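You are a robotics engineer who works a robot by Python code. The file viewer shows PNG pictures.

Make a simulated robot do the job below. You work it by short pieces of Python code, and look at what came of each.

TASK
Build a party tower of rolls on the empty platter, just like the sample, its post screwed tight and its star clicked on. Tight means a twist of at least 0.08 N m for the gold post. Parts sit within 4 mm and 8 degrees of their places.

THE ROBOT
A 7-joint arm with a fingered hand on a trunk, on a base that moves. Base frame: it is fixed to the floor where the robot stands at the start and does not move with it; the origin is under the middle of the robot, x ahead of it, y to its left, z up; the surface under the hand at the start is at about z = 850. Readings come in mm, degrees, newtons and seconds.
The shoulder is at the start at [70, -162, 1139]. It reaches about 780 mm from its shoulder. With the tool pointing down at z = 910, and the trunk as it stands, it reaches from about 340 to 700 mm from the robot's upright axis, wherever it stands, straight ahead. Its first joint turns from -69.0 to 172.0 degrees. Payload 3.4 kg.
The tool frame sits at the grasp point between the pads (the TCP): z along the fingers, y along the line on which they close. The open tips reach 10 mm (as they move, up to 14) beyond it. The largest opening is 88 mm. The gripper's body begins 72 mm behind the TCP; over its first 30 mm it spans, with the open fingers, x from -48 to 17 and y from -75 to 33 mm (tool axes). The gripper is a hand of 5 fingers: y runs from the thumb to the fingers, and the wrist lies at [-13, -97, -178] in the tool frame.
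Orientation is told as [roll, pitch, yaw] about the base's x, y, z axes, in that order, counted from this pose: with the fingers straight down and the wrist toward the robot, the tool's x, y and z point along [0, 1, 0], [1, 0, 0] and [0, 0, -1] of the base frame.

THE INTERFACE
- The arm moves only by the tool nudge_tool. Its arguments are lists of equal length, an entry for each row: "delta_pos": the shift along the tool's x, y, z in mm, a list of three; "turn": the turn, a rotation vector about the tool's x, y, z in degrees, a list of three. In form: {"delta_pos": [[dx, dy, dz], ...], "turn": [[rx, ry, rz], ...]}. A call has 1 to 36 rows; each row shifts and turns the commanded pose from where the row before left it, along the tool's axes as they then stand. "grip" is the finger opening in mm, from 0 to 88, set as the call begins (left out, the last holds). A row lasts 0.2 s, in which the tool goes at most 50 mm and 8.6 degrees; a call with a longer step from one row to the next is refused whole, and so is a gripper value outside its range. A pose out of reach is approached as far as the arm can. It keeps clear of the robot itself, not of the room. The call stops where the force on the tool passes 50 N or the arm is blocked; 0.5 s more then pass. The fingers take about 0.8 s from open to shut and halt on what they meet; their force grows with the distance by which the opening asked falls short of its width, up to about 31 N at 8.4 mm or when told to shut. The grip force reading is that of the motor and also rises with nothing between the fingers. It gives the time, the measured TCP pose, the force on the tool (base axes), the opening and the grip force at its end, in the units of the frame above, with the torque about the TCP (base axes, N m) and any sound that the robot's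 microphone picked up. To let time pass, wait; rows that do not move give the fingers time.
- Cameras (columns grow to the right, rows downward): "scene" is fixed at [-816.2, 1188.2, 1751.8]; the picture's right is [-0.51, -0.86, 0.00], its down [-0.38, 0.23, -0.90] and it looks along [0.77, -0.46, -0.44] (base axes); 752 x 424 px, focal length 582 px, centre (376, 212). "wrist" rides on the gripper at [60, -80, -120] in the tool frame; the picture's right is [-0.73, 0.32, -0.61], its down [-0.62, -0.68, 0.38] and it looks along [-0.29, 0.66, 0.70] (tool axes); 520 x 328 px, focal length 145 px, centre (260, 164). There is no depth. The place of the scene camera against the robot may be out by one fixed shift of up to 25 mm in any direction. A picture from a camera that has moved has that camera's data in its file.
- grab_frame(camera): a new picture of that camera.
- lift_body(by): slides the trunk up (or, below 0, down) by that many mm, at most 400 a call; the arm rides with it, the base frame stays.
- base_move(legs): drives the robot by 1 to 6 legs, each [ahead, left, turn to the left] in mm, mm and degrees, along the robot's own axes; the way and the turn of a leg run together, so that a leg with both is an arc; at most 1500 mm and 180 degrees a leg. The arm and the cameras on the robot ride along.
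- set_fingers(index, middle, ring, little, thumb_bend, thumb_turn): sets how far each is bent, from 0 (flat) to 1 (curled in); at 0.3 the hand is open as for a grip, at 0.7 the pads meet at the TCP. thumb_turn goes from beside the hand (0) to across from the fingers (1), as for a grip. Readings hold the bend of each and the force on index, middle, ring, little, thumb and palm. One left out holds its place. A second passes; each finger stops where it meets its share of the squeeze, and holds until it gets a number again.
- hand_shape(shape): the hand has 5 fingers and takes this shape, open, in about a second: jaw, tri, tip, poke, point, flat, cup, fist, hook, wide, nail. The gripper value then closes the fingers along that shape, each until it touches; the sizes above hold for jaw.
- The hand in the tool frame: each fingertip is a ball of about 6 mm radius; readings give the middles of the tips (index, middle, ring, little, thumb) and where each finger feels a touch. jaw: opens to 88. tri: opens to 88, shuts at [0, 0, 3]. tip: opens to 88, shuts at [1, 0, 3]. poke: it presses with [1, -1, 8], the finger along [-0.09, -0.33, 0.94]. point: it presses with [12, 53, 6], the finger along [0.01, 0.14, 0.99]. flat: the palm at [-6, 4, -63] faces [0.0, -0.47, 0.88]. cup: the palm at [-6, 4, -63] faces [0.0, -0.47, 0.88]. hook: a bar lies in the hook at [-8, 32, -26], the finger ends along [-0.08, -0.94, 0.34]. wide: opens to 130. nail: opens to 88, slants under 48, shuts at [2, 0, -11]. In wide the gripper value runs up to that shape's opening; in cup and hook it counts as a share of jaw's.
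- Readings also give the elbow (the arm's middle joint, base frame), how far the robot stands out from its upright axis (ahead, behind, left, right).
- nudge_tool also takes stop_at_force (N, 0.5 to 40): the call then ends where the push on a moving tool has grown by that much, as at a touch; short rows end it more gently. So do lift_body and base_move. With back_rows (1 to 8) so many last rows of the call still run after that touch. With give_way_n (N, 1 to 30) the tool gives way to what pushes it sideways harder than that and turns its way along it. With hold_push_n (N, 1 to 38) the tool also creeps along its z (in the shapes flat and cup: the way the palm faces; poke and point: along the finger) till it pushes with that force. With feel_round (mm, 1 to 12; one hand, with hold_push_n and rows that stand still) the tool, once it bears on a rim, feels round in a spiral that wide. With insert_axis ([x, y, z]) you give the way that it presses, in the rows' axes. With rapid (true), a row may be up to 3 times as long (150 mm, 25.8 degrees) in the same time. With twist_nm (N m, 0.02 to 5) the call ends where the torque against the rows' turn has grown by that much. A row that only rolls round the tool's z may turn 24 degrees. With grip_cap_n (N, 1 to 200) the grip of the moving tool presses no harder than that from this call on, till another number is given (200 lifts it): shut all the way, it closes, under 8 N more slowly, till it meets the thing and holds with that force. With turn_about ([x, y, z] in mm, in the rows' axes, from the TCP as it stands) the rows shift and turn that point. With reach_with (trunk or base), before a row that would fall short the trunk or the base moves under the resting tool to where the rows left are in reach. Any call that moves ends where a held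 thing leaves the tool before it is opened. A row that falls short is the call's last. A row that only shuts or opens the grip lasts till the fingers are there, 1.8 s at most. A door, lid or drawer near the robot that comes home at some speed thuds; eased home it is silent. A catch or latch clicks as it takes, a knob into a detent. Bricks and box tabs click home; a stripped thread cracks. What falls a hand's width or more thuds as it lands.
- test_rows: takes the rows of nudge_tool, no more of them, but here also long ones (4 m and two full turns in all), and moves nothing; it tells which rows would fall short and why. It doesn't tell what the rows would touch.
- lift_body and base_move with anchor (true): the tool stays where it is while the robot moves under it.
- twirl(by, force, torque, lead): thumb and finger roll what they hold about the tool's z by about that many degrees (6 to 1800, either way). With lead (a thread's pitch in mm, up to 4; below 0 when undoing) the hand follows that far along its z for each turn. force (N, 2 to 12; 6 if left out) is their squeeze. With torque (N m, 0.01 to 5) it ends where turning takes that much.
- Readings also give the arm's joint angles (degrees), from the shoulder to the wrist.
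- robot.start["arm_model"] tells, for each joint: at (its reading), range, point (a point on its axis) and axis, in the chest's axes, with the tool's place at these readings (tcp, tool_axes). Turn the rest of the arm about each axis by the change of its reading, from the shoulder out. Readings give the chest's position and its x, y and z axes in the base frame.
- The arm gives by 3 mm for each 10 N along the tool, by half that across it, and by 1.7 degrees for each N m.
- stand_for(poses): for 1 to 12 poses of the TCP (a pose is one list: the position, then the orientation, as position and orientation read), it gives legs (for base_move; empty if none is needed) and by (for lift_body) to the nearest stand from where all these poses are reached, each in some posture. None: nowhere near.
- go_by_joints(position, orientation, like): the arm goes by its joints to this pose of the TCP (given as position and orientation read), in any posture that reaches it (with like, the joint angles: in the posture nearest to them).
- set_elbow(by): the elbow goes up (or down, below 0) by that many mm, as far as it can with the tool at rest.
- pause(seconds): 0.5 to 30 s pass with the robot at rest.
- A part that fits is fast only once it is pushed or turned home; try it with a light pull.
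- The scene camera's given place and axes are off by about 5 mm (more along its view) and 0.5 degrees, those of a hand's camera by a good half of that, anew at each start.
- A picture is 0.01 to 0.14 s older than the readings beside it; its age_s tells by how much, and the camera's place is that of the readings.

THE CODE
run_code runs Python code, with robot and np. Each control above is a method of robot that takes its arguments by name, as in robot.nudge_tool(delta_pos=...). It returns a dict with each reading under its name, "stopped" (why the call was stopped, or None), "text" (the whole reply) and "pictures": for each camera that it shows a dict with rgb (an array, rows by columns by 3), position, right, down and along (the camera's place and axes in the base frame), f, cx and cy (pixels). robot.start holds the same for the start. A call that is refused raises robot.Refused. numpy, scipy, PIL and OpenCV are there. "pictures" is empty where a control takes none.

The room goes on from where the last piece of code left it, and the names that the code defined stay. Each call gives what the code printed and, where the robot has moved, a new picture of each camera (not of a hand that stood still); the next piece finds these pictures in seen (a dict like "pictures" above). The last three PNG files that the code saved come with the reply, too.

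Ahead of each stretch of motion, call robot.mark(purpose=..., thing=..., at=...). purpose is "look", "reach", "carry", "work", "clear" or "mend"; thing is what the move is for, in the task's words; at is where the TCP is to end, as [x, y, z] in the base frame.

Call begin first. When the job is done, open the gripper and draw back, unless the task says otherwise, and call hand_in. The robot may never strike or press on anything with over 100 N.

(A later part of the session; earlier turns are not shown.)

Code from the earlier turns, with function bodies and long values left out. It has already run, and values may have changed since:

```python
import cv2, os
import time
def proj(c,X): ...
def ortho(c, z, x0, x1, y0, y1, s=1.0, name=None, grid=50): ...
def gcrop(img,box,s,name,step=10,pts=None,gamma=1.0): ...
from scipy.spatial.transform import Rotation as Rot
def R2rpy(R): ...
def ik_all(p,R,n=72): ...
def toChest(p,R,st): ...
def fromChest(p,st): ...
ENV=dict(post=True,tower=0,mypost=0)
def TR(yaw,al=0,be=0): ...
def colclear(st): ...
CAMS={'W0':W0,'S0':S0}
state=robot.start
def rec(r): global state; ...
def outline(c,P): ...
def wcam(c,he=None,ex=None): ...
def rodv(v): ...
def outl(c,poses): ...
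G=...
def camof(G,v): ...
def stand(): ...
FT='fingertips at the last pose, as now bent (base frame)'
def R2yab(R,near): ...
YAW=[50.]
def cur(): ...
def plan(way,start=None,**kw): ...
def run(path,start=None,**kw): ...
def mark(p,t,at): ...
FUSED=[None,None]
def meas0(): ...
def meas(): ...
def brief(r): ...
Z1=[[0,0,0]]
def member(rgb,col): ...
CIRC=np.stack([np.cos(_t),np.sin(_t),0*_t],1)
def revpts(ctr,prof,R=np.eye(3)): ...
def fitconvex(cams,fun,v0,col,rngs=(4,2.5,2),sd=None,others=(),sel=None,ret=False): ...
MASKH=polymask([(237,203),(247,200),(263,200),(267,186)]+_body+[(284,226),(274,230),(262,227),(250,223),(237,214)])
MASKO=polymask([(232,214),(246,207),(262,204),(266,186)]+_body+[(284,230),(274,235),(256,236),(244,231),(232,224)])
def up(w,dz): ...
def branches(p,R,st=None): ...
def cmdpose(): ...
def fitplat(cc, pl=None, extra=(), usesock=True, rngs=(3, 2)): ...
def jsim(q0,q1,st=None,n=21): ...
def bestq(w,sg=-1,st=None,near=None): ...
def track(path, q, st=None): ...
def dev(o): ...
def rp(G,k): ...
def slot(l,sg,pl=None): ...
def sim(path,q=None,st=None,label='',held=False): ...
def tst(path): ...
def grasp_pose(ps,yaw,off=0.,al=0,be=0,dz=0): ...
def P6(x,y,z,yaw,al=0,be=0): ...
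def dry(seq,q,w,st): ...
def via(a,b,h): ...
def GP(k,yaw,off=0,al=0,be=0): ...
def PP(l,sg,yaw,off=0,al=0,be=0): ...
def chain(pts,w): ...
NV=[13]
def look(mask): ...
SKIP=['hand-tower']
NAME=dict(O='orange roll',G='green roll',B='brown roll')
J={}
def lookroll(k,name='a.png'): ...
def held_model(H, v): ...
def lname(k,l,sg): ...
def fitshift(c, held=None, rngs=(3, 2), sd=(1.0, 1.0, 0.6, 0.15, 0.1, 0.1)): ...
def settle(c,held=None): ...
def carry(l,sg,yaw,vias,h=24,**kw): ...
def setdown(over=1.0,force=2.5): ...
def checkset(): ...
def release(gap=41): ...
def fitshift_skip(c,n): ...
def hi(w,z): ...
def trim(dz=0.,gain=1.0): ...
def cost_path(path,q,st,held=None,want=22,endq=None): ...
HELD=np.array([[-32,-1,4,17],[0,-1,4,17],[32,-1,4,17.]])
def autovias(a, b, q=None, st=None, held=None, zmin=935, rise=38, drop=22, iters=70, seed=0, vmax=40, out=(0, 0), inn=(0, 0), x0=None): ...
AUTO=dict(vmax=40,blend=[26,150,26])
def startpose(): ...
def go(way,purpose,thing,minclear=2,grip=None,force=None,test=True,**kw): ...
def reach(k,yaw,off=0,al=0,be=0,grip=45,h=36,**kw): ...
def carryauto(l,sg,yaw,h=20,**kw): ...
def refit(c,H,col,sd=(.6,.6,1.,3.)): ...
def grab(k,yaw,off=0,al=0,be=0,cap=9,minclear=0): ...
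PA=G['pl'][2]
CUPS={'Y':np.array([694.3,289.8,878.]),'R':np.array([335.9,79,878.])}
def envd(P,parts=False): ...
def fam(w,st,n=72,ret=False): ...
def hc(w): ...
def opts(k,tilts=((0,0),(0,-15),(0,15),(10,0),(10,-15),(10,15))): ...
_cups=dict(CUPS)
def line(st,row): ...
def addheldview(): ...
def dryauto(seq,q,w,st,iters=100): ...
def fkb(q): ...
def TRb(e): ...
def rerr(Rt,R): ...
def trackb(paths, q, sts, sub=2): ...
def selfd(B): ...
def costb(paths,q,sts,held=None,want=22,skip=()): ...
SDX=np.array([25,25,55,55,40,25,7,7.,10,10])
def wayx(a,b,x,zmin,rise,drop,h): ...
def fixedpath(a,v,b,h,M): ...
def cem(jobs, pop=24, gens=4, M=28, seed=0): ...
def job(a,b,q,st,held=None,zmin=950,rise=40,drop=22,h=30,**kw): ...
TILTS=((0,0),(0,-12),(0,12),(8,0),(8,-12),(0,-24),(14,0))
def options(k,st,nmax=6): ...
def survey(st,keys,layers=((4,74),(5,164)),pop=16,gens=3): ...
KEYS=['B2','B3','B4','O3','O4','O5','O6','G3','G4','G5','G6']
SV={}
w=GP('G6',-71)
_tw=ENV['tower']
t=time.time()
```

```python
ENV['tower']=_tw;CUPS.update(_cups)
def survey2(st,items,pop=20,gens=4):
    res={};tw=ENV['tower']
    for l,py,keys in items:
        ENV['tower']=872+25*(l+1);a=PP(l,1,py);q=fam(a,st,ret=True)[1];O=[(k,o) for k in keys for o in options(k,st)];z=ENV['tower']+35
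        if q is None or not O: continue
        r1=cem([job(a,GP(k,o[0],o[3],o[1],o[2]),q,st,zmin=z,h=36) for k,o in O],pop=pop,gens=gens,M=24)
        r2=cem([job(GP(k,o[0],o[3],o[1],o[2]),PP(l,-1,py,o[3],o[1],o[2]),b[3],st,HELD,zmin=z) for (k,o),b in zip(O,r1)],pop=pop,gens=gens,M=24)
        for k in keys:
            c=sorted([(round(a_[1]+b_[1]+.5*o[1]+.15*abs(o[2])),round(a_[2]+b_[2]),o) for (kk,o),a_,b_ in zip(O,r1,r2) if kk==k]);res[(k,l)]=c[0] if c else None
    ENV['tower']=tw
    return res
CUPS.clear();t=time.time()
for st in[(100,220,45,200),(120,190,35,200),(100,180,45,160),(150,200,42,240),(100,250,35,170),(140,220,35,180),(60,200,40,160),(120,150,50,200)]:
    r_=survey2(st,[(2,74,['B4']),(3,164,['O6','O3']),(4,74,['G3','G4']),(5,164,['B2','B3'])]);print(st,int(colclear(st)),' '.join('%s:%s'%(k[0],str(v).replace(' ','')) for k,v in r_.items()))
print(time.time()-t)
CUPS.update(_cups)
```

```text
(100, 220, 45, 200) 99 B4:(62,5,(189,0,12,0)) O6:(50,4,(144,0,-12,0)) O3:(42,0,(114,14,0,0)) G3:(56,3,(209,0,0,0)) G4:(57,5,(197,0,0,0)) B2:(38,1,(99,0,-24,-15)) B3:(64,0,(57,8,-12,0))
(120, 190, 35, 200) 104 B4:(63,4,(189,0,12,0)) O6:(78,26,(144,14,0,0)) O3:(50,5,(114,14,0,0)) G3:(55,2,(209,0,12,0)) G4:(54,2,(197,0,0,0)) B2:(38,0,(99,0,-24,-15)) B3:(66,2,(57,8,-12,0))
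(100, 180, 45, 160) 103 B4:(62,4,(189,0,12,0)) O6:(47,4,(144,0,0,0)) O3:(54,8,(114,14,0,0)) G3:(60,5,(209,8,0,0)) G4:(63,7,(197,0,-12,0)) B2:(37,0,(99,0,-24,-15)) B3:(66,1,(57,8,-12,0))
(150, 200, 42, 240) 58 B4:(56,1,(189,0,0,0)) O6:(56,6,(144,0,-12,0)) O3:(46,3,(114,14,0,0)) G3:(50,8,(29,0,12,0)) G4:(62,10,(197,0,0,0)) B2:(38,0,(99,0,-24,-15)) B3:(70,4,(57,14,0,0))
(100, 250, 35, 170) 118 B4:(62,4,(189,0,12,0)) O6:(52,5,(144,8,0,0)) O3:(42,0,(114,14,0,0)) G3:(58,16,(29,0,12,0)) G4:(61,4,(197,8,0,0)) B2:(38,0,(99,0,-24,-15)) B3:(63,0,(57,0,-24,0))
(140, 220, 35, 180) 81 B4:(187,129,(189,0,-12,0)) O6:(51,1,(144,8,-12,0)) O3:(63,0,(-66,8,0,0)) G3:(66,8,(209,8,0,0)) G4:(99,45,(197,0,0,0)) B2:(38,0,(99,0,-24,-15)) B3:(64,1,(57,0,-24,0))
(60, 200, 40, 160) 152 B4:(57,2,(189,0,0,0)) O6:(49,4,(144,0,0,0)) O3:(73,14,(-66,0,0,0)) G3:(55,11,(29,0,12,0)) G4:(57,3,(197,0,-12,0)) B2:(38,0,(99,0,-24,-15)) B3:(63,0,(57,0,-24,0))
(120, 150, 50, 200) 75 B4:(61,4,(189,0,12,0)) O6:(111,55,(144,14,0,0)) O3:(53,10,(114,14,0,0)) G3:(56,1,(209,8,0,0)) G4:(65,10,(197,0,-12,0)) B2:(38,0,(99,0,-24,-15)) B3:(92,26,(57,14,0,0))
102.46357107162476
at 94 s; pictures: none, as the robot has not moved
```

```python
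_m2=member
def member(rgb,col):
    if col=='R':
        r,g,b=rgb[...,0],rgb[...,1],rgb[...,2];s=r+g+b+12
        return 1/(1+np.exp(-np.clip((r-(g+b)/2)/s-0.07,-1,1)/0.015))
    return _m2(rgb,col)
disk=lambda v:CIRC*v[3]+v[:3]
cs=[wcam(CAMS[n]) for n in('W3','W1')]+[wcam(c) for n,c in CAMS.items() if n[0]=='W' and int(n[1:])>13 and np.linalg.norm(c['tcp'][0][:2]-[699,376])<10]
YC,q=fitconvex(cs,disk,[694.3,289.8,894,21],'Y',sd=[5,5,3,2]);print(YC,q)
RC,q=fitconvex([camof(G,'S0'),camof(G,'W0')],disk,[335.9,79,894,21],'R',sd=[5,5,1,1]);print(RC,q)
c=cs[-1];u=proj(c,YC[:3]).astype(int)
cupm=lambda v:revpts([v[0],v[1],G['zt'][0]],[(19,0),(23.5,33)])
gcrop(c['rgb'],(u[0]-45,u[1]-35,u[0]+30,u[1]+35),10,'a.png',0,[outline(c,disk(YC))[0],outline(c,cupm(YC))[0]],gamma=.7)
def ringpos(s): return np.r_[G['pl'][:2]+s*102.7*np.array([np.cos(np.radians(PA)),np.sin(np.radians(PA))]),G['T'][2]]
print(ringpos(-1),ringpos(1),ENV)
q0=np.array(state['joint angles']);w0=cur();stB=stand();CUPS.clear()
O=[(y1,y2) for y1 in(-40,-25,-10) for y2 in(45,74,100)]
r1=cem([job(w0,P6(*YC[:2],884,o[0]),q0,stB,zmin=985,h=42) for o in O],pop=30,gens=4)
r2=cem([job(P6(*YC[:2],884,o[0]),P6(*ringpos(-1)[:2],895.5,o[1]),b[3],stB,np.array([[0,-1,7,28.]]),zmin=950,h=22) for o,b in zip(O,r1)],pop=30,gens=4)
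for o,a,b in zip(O,r1,r2): print(o,'cost %.0f pen %.0f'%a[1:3],a[3].round(0),'| %.0f pen %.0f'%b[1:3],b[3].round(0))
i=int(np.argmin([a[1]+b[1] for a,b in zip(r1,r2)]));wq=(P6(*ringpos(-1)[:2],895.5,O[i][1]),r2[i][3])
O=[(y1,y2) for y1 in(60,90,120,150) for y2 in(74,110,164)]
r1=cem([job(wq[0],P6(*RC[:2],884,o[0]),wq[1],stB,zmin=950,h=42) for o in O],pop=30,gens=4)
r2=cem([job(P6(*RC[:2],884,o[0]),P6(*ringpos(1)[:2],895.5,o[1]),b[3],stB,np.array([[0,-1,7,28.]]),zmin=950,h=22) for o,b in zip(O,r1)],pop=30,gens=4)
for o,a,b in zip(O,r1,r2): print('R',o,'cost %.0f pen %.0f'%a[1:3],a[3].round(0),'| %.0f pen %.0f'%b[1:3],b[3].round(0))
CUPS.update(_cups)
```

```text
[697.37894248 287.11821382 890.62878809  21.17859321] (0.15, [61, 35, 102, 117])
[336.94024851  78.78131138 893.26517903  20.98173471] (0.08, [33, 68])
[332.82667367 574.43866159 872.32502514] [530.229829   517.68344802 872.32502514] {'post': True, 'tower': np.float64(947.4750251413092), 'mypost': 0}
(-40, 45) cost 20 pen 0 [ 39.  74. -92.  89.  33. -63. 139.] | 49 pen 27 [-27.  -1. -25. 121. -29. -64.  29.]
(-40, 74) cost 20 pen 0 [ 42.  74. -95.  89.  34. -63. 140.] | 29 pen 6 [ 32.  41. -96. 123.  -8. -68.  76.]
(-40, 100) cost 20 pen 0 [ 41.  74. -94.  89.  34. -63. 140.] | 28 pen 2 [  49.   44. -111.  121.   -1.  -46.   64.]
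(-25, 45) cost 19 pen 0 [ 40.  77. -96.  92.  23. -55. 135.] | 60 pen 40 [-20.  10. -35. 121. -28. -71.  43.]
(-25, 74) cost 19 pen 0 [ 39.  77. -96.  92.  23. -55. 135.] | 25 pen 3 [ 31.  41. -95. 123.  -8. -68.  75.]
(-25, 100) cost 19 pen 0 [ 39.  77. -96.  92.  23. -55. 135.] | 24 pen 0 [ 35.  46. -95. 121.   5. -46.  48.]
(-10, 45) cost 22 pen 2 [  72.   75. -141.   93.   11.  -44.  145.] | 44 pen 24 [-20.  10. -36. 121. -28. -71.  43.]
(-10, 74) cost 22 pen 2 [  72.   75. -141.   93.   11.  -44.  146.] | 25 pen 3 [  45.   39. -113.  123.   -8.  -70.   89.]
(-10, 100) cost 21 pen 2 [  72.   75. -141.   93.   11.  -44.  145.] | 27 pen 1 [  55.   42. -120.  121.   -4.  -46.   72.]
R (60, 74) cost 19 pen 2 [-49.  71. -78.  89. -95. -71. 155.] | 16 pen 0 [  6.  60. -46. 108.  28. -34.  29.]
R (60, 110) cost 19 pen 2 [-47.  71. -80.  89. -94. -72. 155.] | 21 pen 1 [ 16.  61. -51.  97.  84. -35. -48.]
R (60, 164) cost 19 pen 1 [-50.  71. -75.  89. -95. -71. 155.] | 27 pen 5 [ 28.  47. -47.  77. -88.  79.  76.]
R (90, 74) cost 16 pen 0 [ -15.   74. -118.   86. -103.  -70.  143.] | 16 pen 0 [ 14.  63. -58. 108.  22. -32.  40.]
R (90, 110) cost 16 pen 0 [ -16.   75. -116.   86. -104.  -70.  143.] | 16 pen 0 [ 13.  59. -47.  97. -97.  37. 132.]
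R (90, 164) cost 16 pen 0 [ -15.   74. -117.   86. -104.  -70.  143.] | 20 pen 0 [ 38.  51. -66.  77. -77.  70.  75.]
R (120, 74) cost 16 pen 0 [  -2.   79. -124.   88. -122.  -54.  133.] | 18 pen 0 [ 22.  65. -69. 108.  18. -30.  48.]
R (120, 110) cost 16 pen 0 [  -3.   79. -123.   88. -122.  -54.  133.] | 15 pen 0 [ 22.  63. -60.  97. -93.  31. 133.]
R (120, 164) cost 16 pen 0 [  -3.   79. -122.   88. -123.  -54.  133.] | 20 pen 1 [ 40.  52. -69.  77. -75.  69.  75.]
R (150, 74) cost 18 pen 0 [  -7.   85. -107.   93.   27.   32.  -45.] | 20 pen 0 [  5.  60. -45. 108.  28. -34.  29.]
R (150, 110) cost 18 pen 0 [  16.   83. -133.   93.   34.   33.  -50.] | 17 pen 0 [ 11.  58. -43.  97. -98.  39. 131.]
R (150, 164) cost 18 pen 0 [  -9.   85. -104.   93. -153.  -31.  136.] | 19 pen 0 [ 43.  52. -76.  77. -72.  66.  74.]
at 94 s; pictures: a.png
```

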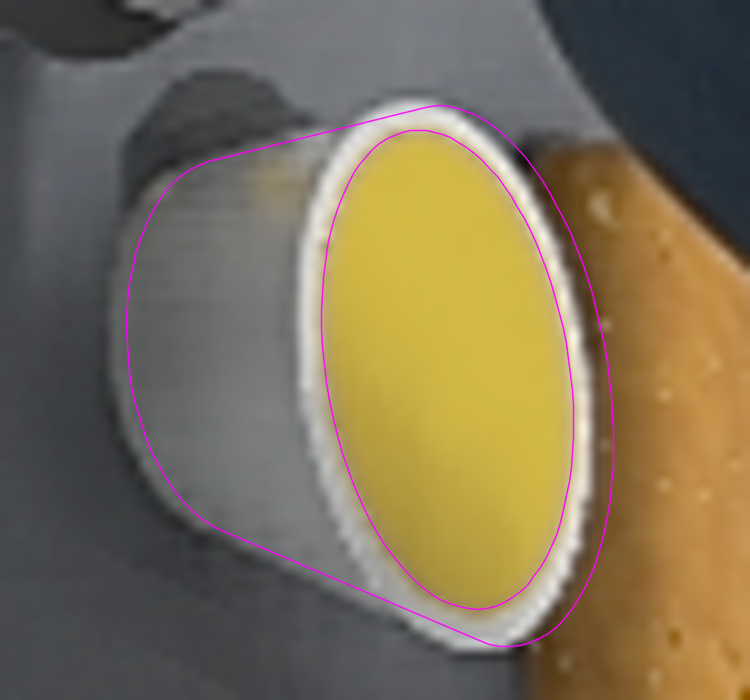

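```python
lib15=r'''
def autovias(a,b,q=None,st=None,held=None,zmin=935,rise=40,drop=22,h=0,pop=60,gens=6,skip=(),**kw):
    st=st or stand();q=np.array(state['joint angles'] if q is None else q,float)
    j=job(a,up(b,-h),q,st,held,zmin,rise,drop,h,skip=skip);x,c,pen,qe=cem([j],pop=pop,gens=gens)[0]
    print('vias cost %.1f pen %.1f'%(c,pen),x[:8].round(0),qe.round(0));return wayx(j['a'],j['b'],x,zmin,rise,drop,h)
def reach(k,yaw,off=0,al=0,be=0,grip=43,h=36,**kw):
    w=up(GP(k,yaw,off,al,be),h);v=autovias(cur(),w,h=h,**kw);go(v+[w],'reach',NAME[k[0]],grip=grip,**AUTO);return lookroll(k)
def carryauto(l,sg,yaw,h=20,**kw):
    c0=cur();ok=carry(l,sg,yaw,lambda w:autovias(c0,up(w,h),held=HELD,h=h,**kw),h=h,**AUTO)
    if ok: addheldview()
    return ok
def go(way,purpose,thing,minclear=2,grip=None,force=None,test=True,split=None,**kw):
    sp=startpose();path=plan(way,start=np.r_[sp[0],R2yab(sp[1],YAW[0])],**kw);q,e,worst=sim(path)
    bad={k:v for k,v in worst.items() if v[0]<minclear and k not in SKIP}
    tx=tst(path) if test else 'every row'
    if e>2 or bad or not tx.startswith('every row'): raise RuntimeError('not run: %s %s %s'%(e,bad,tx))
    a={}
    if grip is not None: a['grip']=grip
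    if force: a['stop_at_force']=force
    mark(purpose,thing,path[-1]);r=run(path,start=sp,**a);brief(r)
    if np.abs(q-r['joint angles']).max()>6 and not r['stopped']: print('  joints differ',r['joint angles'])
    TRK.append(dict(p=purpose,start=sp[0],tg=path[-1],got=np.array(r['position']),stopped=bool(r['stopped']),d=path[-1][:3]-path[max(len(path)-4,0)][:3]))
    return r
TRK=[]
ZC=892.8
def fitcup(c,p0,col,sd=(5,5,.3,.3)):
    return fitconvex([wcam(c)],disk,[p0[0],p0[1],p0[2],21.05],col,sd=list(sd))
'''
open('lib15.py','w').write(lib15);exec(lib15)
del CUPS['Y'];_cups={'R':CUPS['R']}
w=P6(696,288.5,884+44,-25);v=autovias(cur(),w,zmin=985,h=44)
go(v+[w],'reach','yellow dip cup',grip=62,**AUTO)
c=look(MASKO|MASKH);YC,q=fitcup(c,[696,288.5,ZC],'Y');print(YC,q,state['fingertips'])
gcrop(c['rgb'],(170,130,330,290),6,'a.png',0,[outline(wcam(c),disk(YC))[0],outline(wcam(c),cupm(YC))[0]],gamma=.7);
```

```text
vias cost 18.7 pen 0.0 [  0.   0.   0.   0. -17.   5.   0.   0.] [ 40.  76. -96.  92.  23. -55. 135.]
 17 rows err 0 margin 10 (j4 row 3) step 5 end [ 43.  83. -94. 101.  26. -59. 131.] {'hand-tower': (25, 0)}
clock: 97.9 | stopped: None | position: [696.1, 287.7, 929.0] | orientation: [0.2, 0.1, -24.8] | contact_force: [0.5, -0.2, 0.7] | finger_gap: 61.9 | gripper_force: 0.1 | finger forces: [0.0, 0.1, 0.1, 0.1, 0.0, 0.0]
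[695.86063847 288.00096602 892.80660835  21.09511113] (0.03, [69]) [[6.3, 36.4, 3.4], [-8.2, 36.0, 3.0], [-21.3, -5.4, -46.3], [-29.7, -7.0, -52.2], [0.2, -38.3, 2.6]]
at 98 s; pictures: scene, wrist, a.png
```

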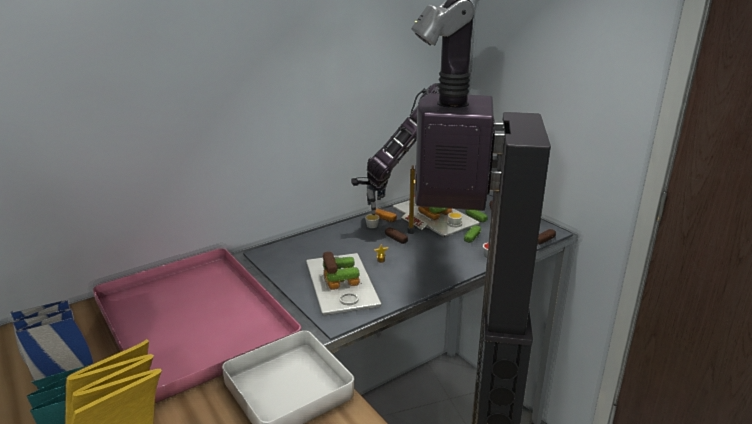

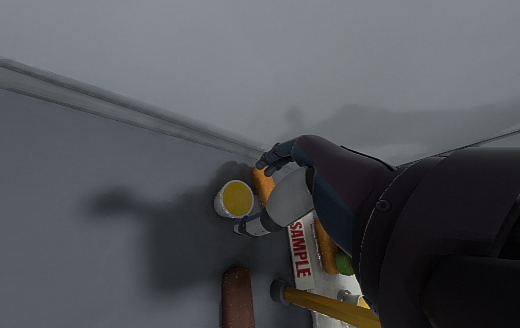

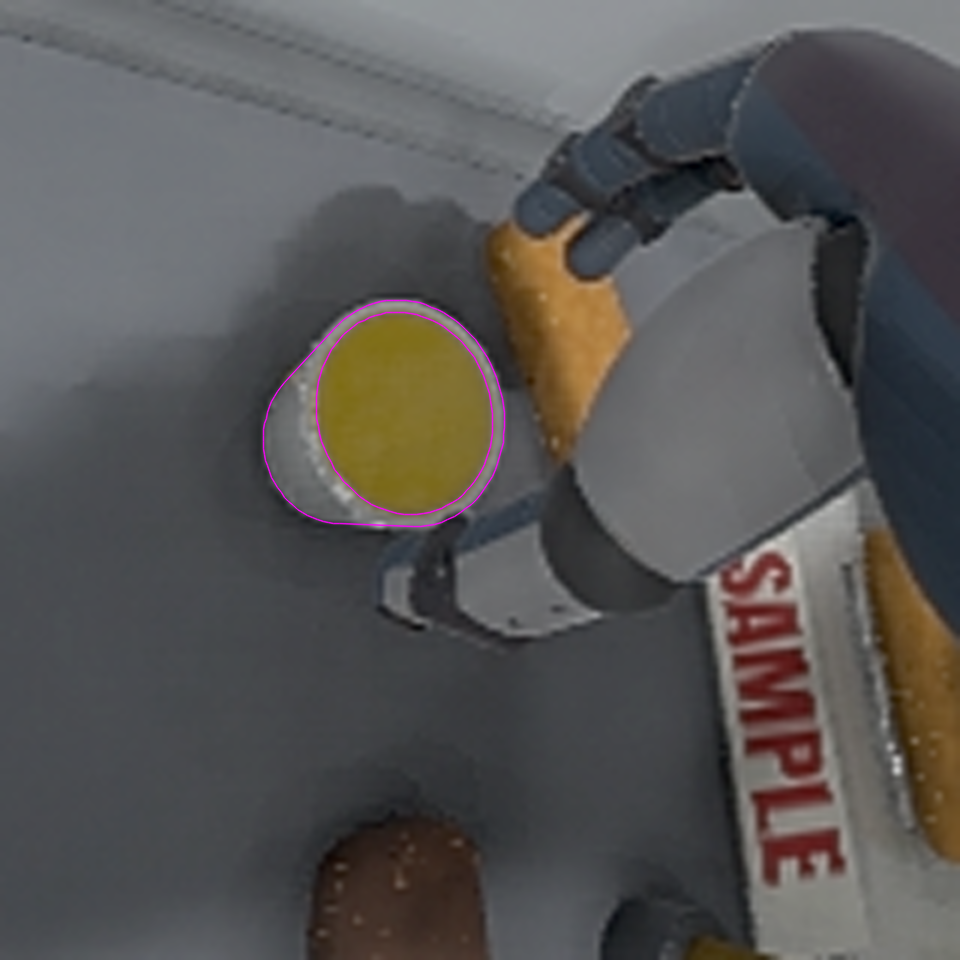

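```python
HCUP=np.array([[0,-1,7,28.]])
def grabcup(C,col,yaw,name):
    w=np.r_[C[:2],884,yaw,0,0];w[:3]-=TR(yaw)@[0,-1.2,0];r=go([w],'reach',name,vmax=18,test=False)
    if r['stopped'] or np.linalg.norm(r['contact_force'])>3.5: raise RuntimeError('touch')
    r=rec(robot.nudge_tool(delta_pos=Z1,turn=Z1,grip=0,grip_cap_n=8));brief(r);print(r['touch'])
    c=look(MASKH|MASKO);C2,q=fitcup(c,C[:3],col);p,R=c['tcp'];J['C']=(C2[:3]-p)@R;J['zpick']=p[2];print(C2,q,J['C'])
    gcrop(c['rgb'],(170,130,330,290),5,'c.png',0,[outline(wcam(c),disk(C2))[0],outline(wcam(c),cupm(C2))[0]],gamma=.7)
def cup_tcp(s,yaw): return np.r_[ringpos(s)+[0,0,ZC-G['zt'][0]]-TR(yaw)@J['C'],yaw,0,0]
def carrycup(s,yaw,col,name,h=20,**kw):
    w=up(cup_tcp(s,yaw),h);c0=cur();j=job(c0,up(w,-h),state['joint angles'],stand(),HCUP,950,45,22,h)
    global SDX
    sv=SDX.copy();SDX=SDX*[1,1,1,1,1,1,0,0,1,1]
    try: v=autovias(c0,w,held=HCUP,h=h,**kw)
    finally: SDX=sv
    go(v+[w],'carry',name,vmax=34,blend=[26,150,26],wmax=7)
    c=look(MASKH|MASKO);p,R=c['tcp'];C2,q=fitcup(c,p+R@J['C'],col);print('in hand',(C2[:3]-p)@R,q);J['C']=(C2[:3]-p)@R
    m=np.zeros((328,520),np.uint8);cv2.fillPoly(m,[outline(wcam(c),revpts(C2[:3],[(25,1),(20,-33)]))[0].round().astype(np.int32)],1);c['mask']=c['mask']|(m>0)
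    cc=settle(c);J['w']=cup_tcp(s,yaw);print('to go',(J['w']-cur()).round(1))
    gcrop(c['rgb'],(150,120,350,320),5,'a.png',0,[outline(wcam(c),disk(C2))[0],proj(cc,CIRC*26+ringpos(s)+[0,0,6]),proj(cc,CIRC*21.5+ringpos(s)+[0,0,6])],gamma=.9)
grabcup(YC,'Y',-25,'yellow dip cup')
carrycup(-1,95,'Y','yellow dip cup',zmin=950)
```

```text
5 rows err 0 margin 22 (j6 row 0) step 2 end [ 38.  76. -94.  92.  23. -55. 135.] {'arm-post': (28, 4)}
clock: 99.2 | stopped: None | position: [698.7, 287.9, 883.9] | orientation: [-0.4, -0.3, -25.4] | contact_force: [-0.7, -0.3, -1.7] | finger_gap: 61.9 | gripper_force: 0.0 | finger forces: [0.0, 0.0, 0.0, 0.1, 0.1, 0.0]
clock: 101.2 | stopped: None | position: [698.7, 287.9, 883.9] | orientation: [-0.4, -0.3, -25.4] | contact_force: [0.4, 0.1, 0.0] | finger_gap: 37.5 | gripper_force: 7.9 | finger forces: [3.6, 3.6, 0.0, 0.0, 7.4, 0.0]
[[5.9, 19.8, 2.9], [-5.9, 19.5, 2.3], None, None, [0.1, -23.8, 1.8]]
[695.72439401 289.26171446 892.82051846  21.15861342] (0.05, [55]) [ 0.44538029 -2.30422316 -8.91446298]
vias cost 23.8 pen 0.1 [ 0. 32. 33. 96. 95. 32.  0.  0.] [ 36.  45. -97. 121.   1. -50.  56.]
 25 rows err 0 margin 5 (j4 row 19) step 6 end [ 38.  46. -97. 125.   4. -53.  56.] {'hand-tower': (23, 24), 'arm-post': (34, 0)}
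clock: 106.6 | stopped: None | position: [333.7, 573.6, 916.6] | orientation: [0.0, -0.3, 95.3] | contact_force: [-0.3, 0.3, -0.1] | finger_gap: 37.0 | gripper_force: 8.5 | finger forces: [4.1, 3.9, 0.0, 0.1, 7.7, 0.0]
in hand [ 0.52203015 -1.84378247 -8.90847313] (0.04, [55])
view offset [-0.19  0.19  0.45 -0.06  0.01  0.21] (0.18, [35, 55], [20, 116, 141, 117, 80])
to go [  0.1   1.8 -21.3  -0.3   0.3  -0.2]
at 107 s; pictures: scene, wrist, c.png, a.png
```

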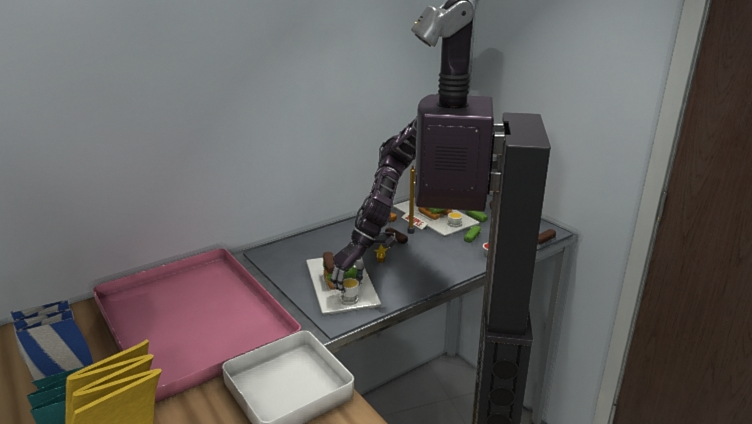

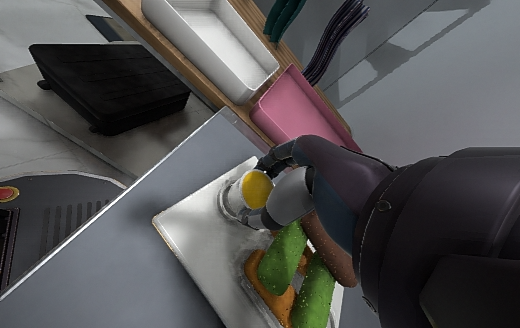

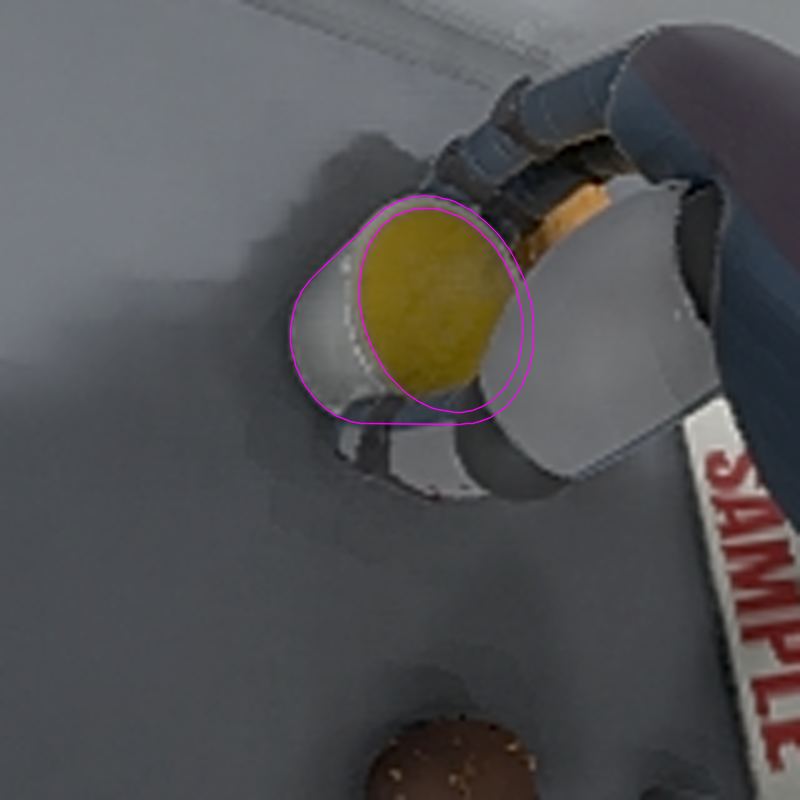

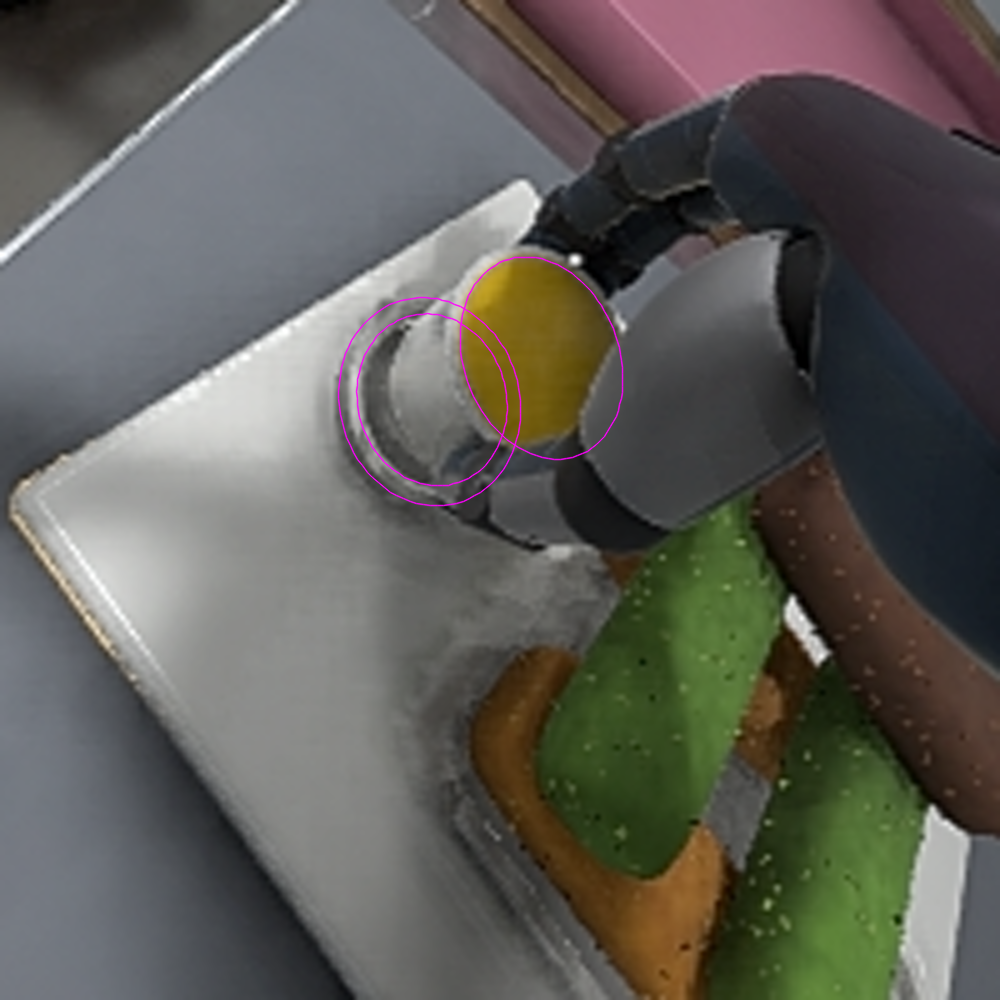

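```python
def cmdfull(L=60):
    p,R=meas0();T=np.array(state['fingertips']);A=[];B=[]
    for d in([0,0,0],[L+.3,.3,-.3],[-L-.3,-.3,.3],[.4,L,-.4],[-.4,-L,.4],[.2,.2,-L],[L*.7,L*.7,-L*.5],[-L*.7,L*.7,-L*.5]):
        r=robot.test_rows(delta_pos=[[float(v) for v in d]],turn=Z1)
        if r['text'].startswith('every'): A.append(d);B.append((np.array(r[FT])-T@R.T).mean(0))
    A=np.array(A,float);B=np.array(B);a,b=A.mean(0),B.mean(0)
    if len(A)<4: return b-R@a,R
    Rc=Rot.align_vectors(B-b,A-a)[0].as_matrix();return b-Rc@a,Rc
pc_,Rc_=cmdfull(80);print(pc_,R2rpy(Rc_),meas0()[0],state['orientation'],meas()[0])
for t_ in TRK: print(t_['p'],(t_['got']-t_['tg'][:3]).round(1),t_['d'].round(0))
```

```text
[332.09635176 575.17689508 915.57481802] [-0.1410993  -0.30896054 95.20973771] [333.7 573.6 916.6] [0.0, -0.3, 95.3] [333.12806732 574.48816698 916.55103952]
reach [ 0.1 -0.8  1. ] [  8.  -9. -54.]
reach [ 1.8  0.4 -0.1] [  1.  -1. -25.]
carry [ 0.6 -3.2  1.3] [ -1.   0. -52.]
at 107 s; pictures: scene, wrist
```

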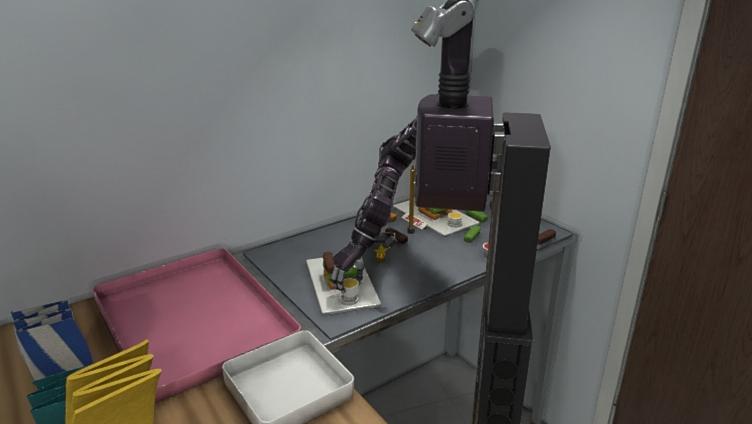

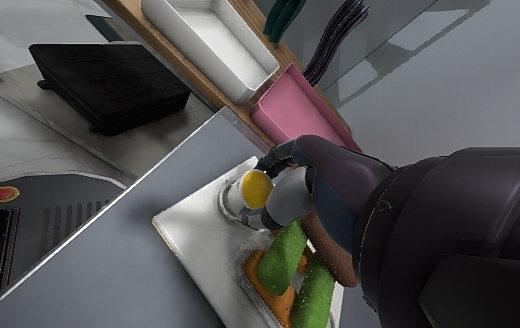

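```python
def startpose():
    p,R=meas();pc,Rc=cmdfull(80)
    p0=CAMS['W%d'%NV[0]]['tcp'][0] if FUSED[0] is state else meas0()[0]
    d=Rot.from_matrix(R.T@Rc).as_rotvec(degrees=True)
    if np.linalg.norm(d)>1.5 or np.linalg.norm(pc-p0)>5: print('cmd differs',pc-p0,d)
    return 0.6*pc+0.4*p,R@rodv(0.75*d)
def setcup(s,col,name):
    w=J['w'];r=go([up(w,11),up(w,-2)],'carry',name,vmax=4.5,blend=4,force=2.5,minclear=0,test=False,ease=(1,),endease=(.6,.4))
    c=look(MASKH|MASKO);p,R=c['tcp'];C2,q=fitcup(c,p+R@J['C'],col);J['C']=(C2[:3]-p)@R
    m=np.zeros((328,520),np.uint8);cv2.fillPoly(m,[outline(wcam(c),revpts(C2[:3],[(25,1),(20,-33)]))[0].round().astype(np.int32)],1);c['mask']=c['mask']|(m>0)
    cc=settle(c);e=cur()[:3]-cup_tcp(s,cur()[3])[:3];print('error',e.round(1),'dz %.1f'%(p[2]-J['zpick']),q)
    gcrop(c['rgb'],(170,130,330,290),6,'a.png',0,[proj(cc,CIRC*26+ringpos(s)+[0,0,6])],gamma=.9)
    return np.linalg.norm(e[:2])<2.5 and abs(e[2])<2
if setcup(-1,'Y','yellow dip cup'):
    mark('clear','yellow dip cup',cur());r=rec(robot.nudge_tool(delta_pos=Z1,turn=Z1,grip=60));brief(r)
    CUPS['Y']=ringpos(-1)+[0,0,17];c=look(MASKH|MASKO);C2,q=fitcup(c,ringpos(-1)+[0,0,ZC-G['zt'][0]],'Y',sd=(5,5,.3,.3));print(C2[:3]-ringpos(-1),q)
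```

```text
7 rows err 0 margin 19 (j4 row 0) step 1 end [ 37.  45. -98. 120.   1. -50.  58.] {'hand-tower': (10, 6)}
clock: 108.8 | stopped: stopped in row 7: the force on the tool changed by as much as was asked; the commanded pose now lies on the row's line, as far along as the tool got | position: [333.3, 577.3, 895.1] | orientation: [0.1, 0.4, 94.8] | contact_force: [-0.3, 0.0, 0.5] | finger_gap: 37.2 | gripper_force: 8.1 | finger forces: [4.0, 4.1, 0.1, 0.0, 7.8, 0.0]
view offset [ 0.41 -0.07  0.33 -0.03  0.01  0.21] (0.19, [30, 55], [20, 101, 165, 98, 40])
error [0.1 1.2 0.1] dz 11.1 (0.03, [56])
clock: 110.2 | stopped: None | position: [333.3, 577.4, 894.9] | orientation: [0.1, 0.5, 94.8] | contact_force: [0.9, -0.5, -0.2] | finger_gap: 61.6 | gripper_force: 0.1 | finger forces: [0.0, 0.0, 0.0, 0.0, 0.0, 0.0]
[-0.30315974  0.84345056 31.87187988] (0.03, [55])
at 110 s; pictures: scene, wrist, a.png
```

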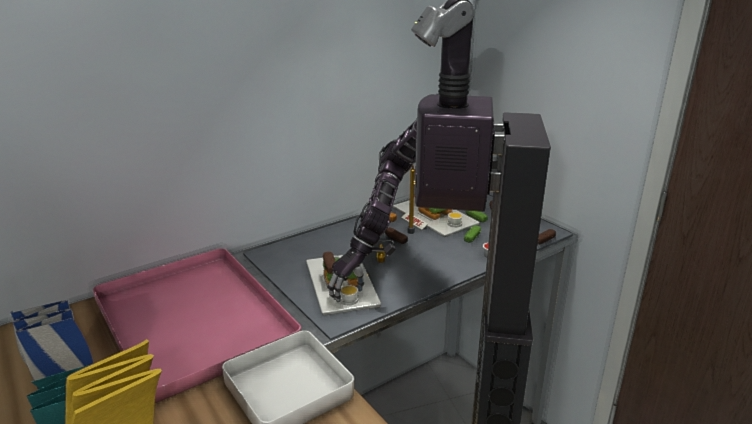

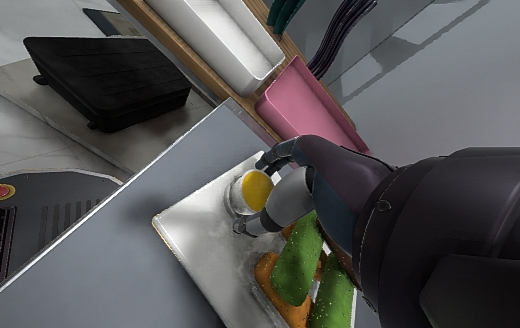

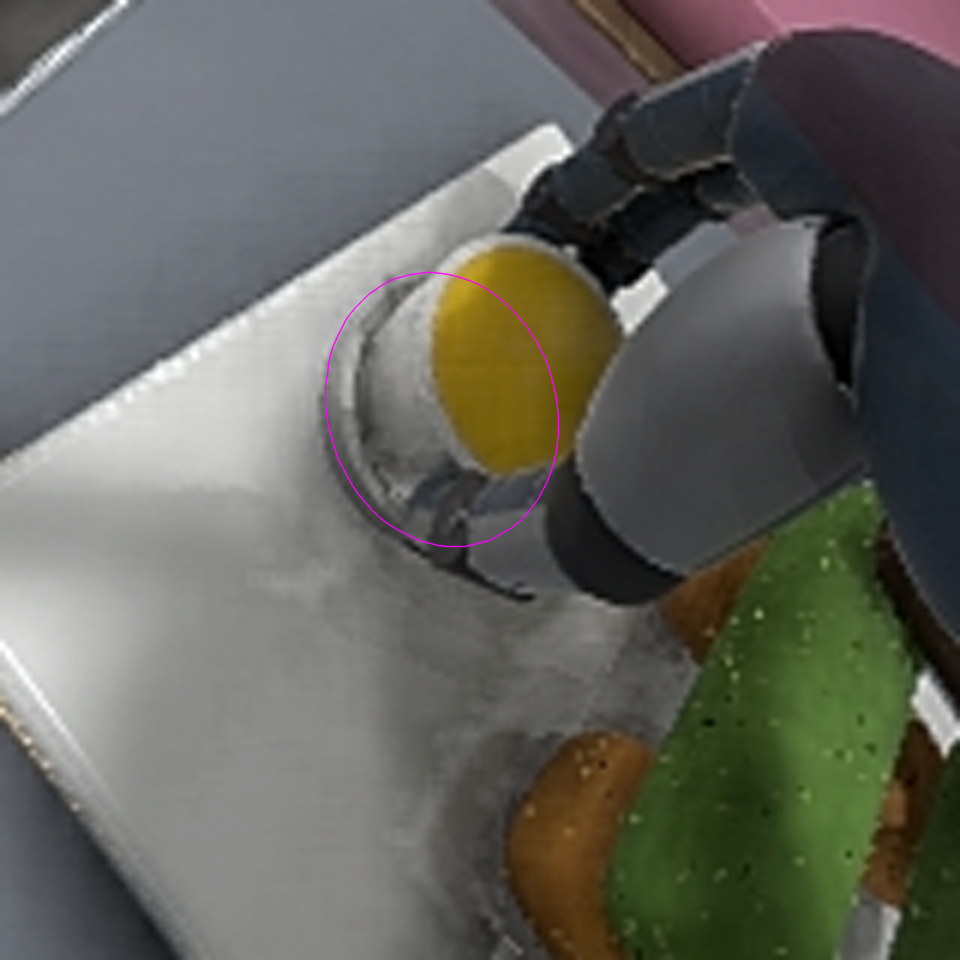

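```python
del CUPS['R'];SKIP+=['hand-cupY']
w=P6(337,78.8,884+44,64);v=autovias(cur(),w,zmin=955,h=44,rise=50)
go(v+[w],'reach','red dip cup',**AUTO)
c=look(MASKO|MASKH);RC,q=fitcup(c,[337,78.8,ZC],'R');print(RC,q,state['joint angles'],state['elbow'])
gcrop(c['rgb'],(130,110,350,328),5,'a.png',0,[outline(wcam(c),disk(RC))[0],outline(wcam(c),cupm(RC))[0]]+outl(wcam(c),[rp(G,k) for k in('G3','G4')]),gamma=.7);
```

```text
vias cost 19.1 pen 1.3 [   0.   22.   42.   73. -103.   11.   -9.    5.] [-46.  72. -81.  89. -96. -71. 154.]
 18 rows err 0 margin 0 (j6 row 15) step 32 end [-44.  78. -90.  97. -95. -78. 151.] {'hand-tower': (21, 0), 'hand-cupY': (17, 0)}
clock: 115.5 | stopped: None | position: [337.6, 77.5, 927.8] | orientation: [0.0, -0.2, 64.3] | contact_force: [0.1, 0.0, -0.5] | finger_gap: 61.6 | gripper_force: 0.1 | finger forces: [0.0, 0.0, 0.0, 0.1, 0.0, 0.1]
[336.65343891  77.27692888 892.78239153  20.89672842] (0.05, [69]) [-47.9, 78.3, -85.0, 97.6, -95.7, -76.8, 150.4] [464.2, 83.5, 1295.6]
at 116 s; pictures: scene, wrist, a.png
```

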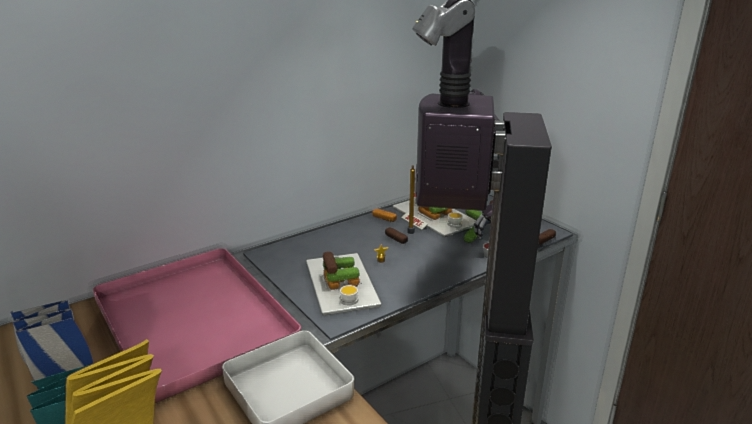

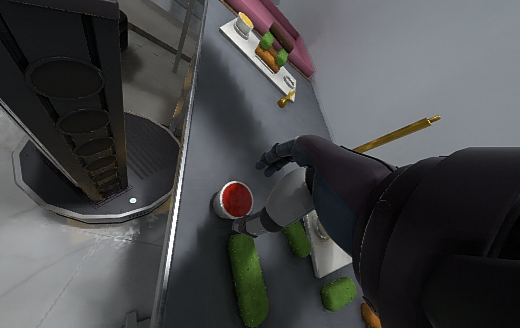

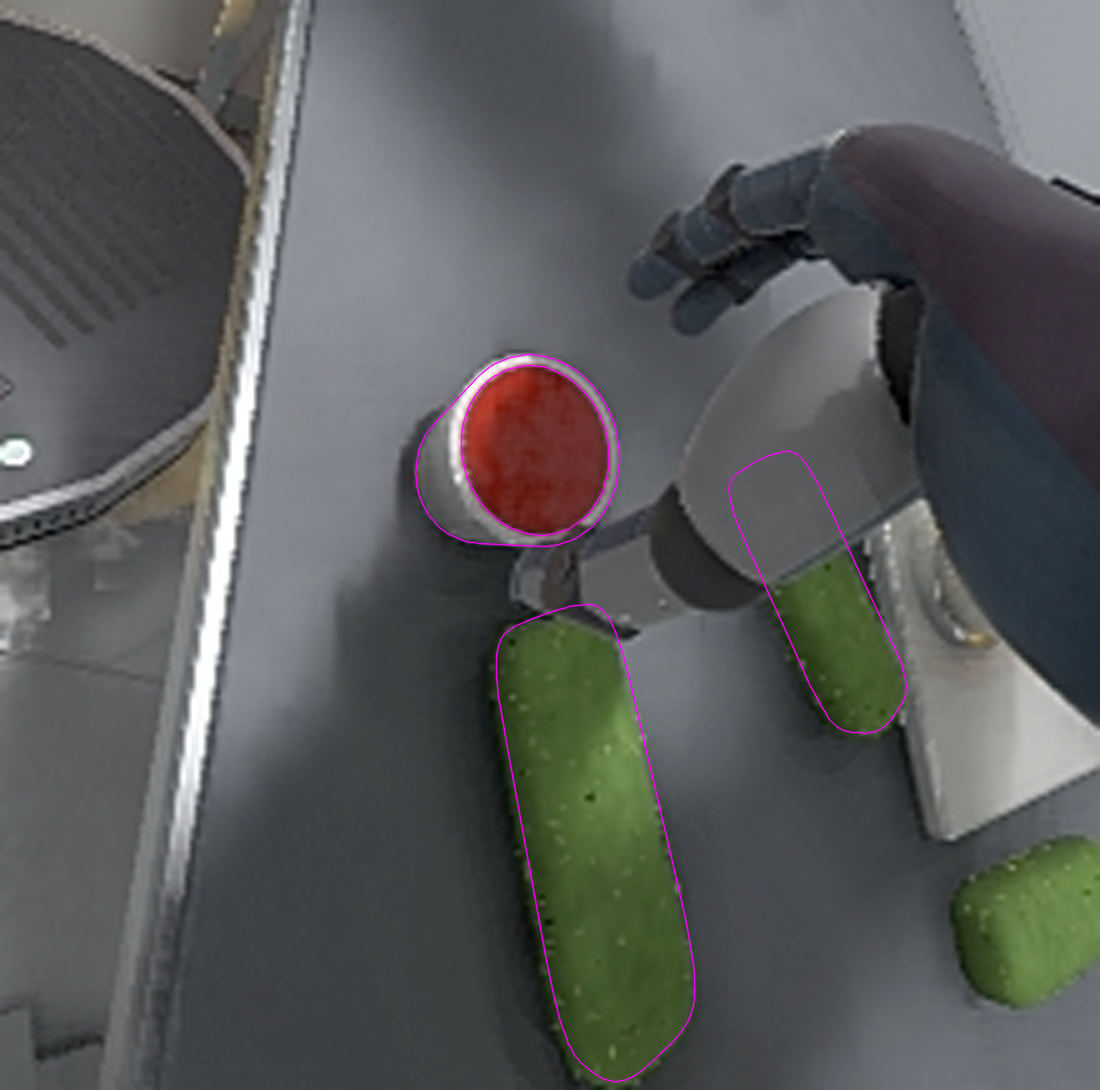

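```python
grabcup(RC,'R',64,'red dip cup')
carrycup(1,74,'R','red dip cup',zmin=965)
```

```text
5 rows err 0 margin 5 (j6 row 0) step 2 end [-44.  72. -83.  89. -96. -71. 154.] {}
clock: 116.9 | stopped: None | position: [336.6, 78.1, 883.8] | orientation: [0.1, 0.1, 63.7] | contact_force: [0.7, -0.4, 0.1] | finger_gap: 61.6 | gripper_force: 0.0 | finger forces: [0.0, 0.0, 0.0, 0.1, 0.0, 0.0]
clock: 118.7 | stopped: None | position: [336.3, 78.1, 884.1] | orientation: [0.1, 0.1, 63.7] | contact_force: [-0.5, 0.4, -0.8] | finger_gap: 38.4 | gripper_force: 6.1 | finger forces: [2.8, 2.8, 0.0, 0.1, 5.6, 0.0]
[[5.9, 18.9, 1.6], [-7.7, 19.9, 2.8], None, None, [0.2, -23.4, 1.3]]
[336.71495459  76.52733348 892.79716059  21.14451205] (0.09, [53]) [-1.10047077 -2.09045226 -9.33165089]
vias cost 16.1 pen 0.3 [  0.   0. -10. -10.  23.   4.   0.   0.] [  4.  58. -42. 108.  30. -36.  25.]
 20 rows err 0 margin 1 (j6 row 2) step 23 end [  4.  60. -42. 111.  30. -38.  27.] {'hand-tower': (39, 18)}
clock: 123.4 | stopped: None | position: [530.8, 520.2, 914.5] | orientation: [0.0, 0.2, 73.8] | contact_force: [0.8, 0.3, -0.1] | finger_gap: 37.2 | gripper_force: 7.9 | finger forces: [3.5, 3.6, 0.0, 0.0, 7.2, 0.1]
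in hand [-2.25686865 -1.45852636 -9.31037272] (0.12, [51])
view offset [-0.51  1.09 -0.35  0.14  0.    0.21] (0.26, [58, 20, 21], [31, 114, 175, 173, 137])
to go [ -1.2  -2.2 -19.    0.   -0.2  -0.3]
at 123 s; pictures: scene, wrist, c.png, a.png
```

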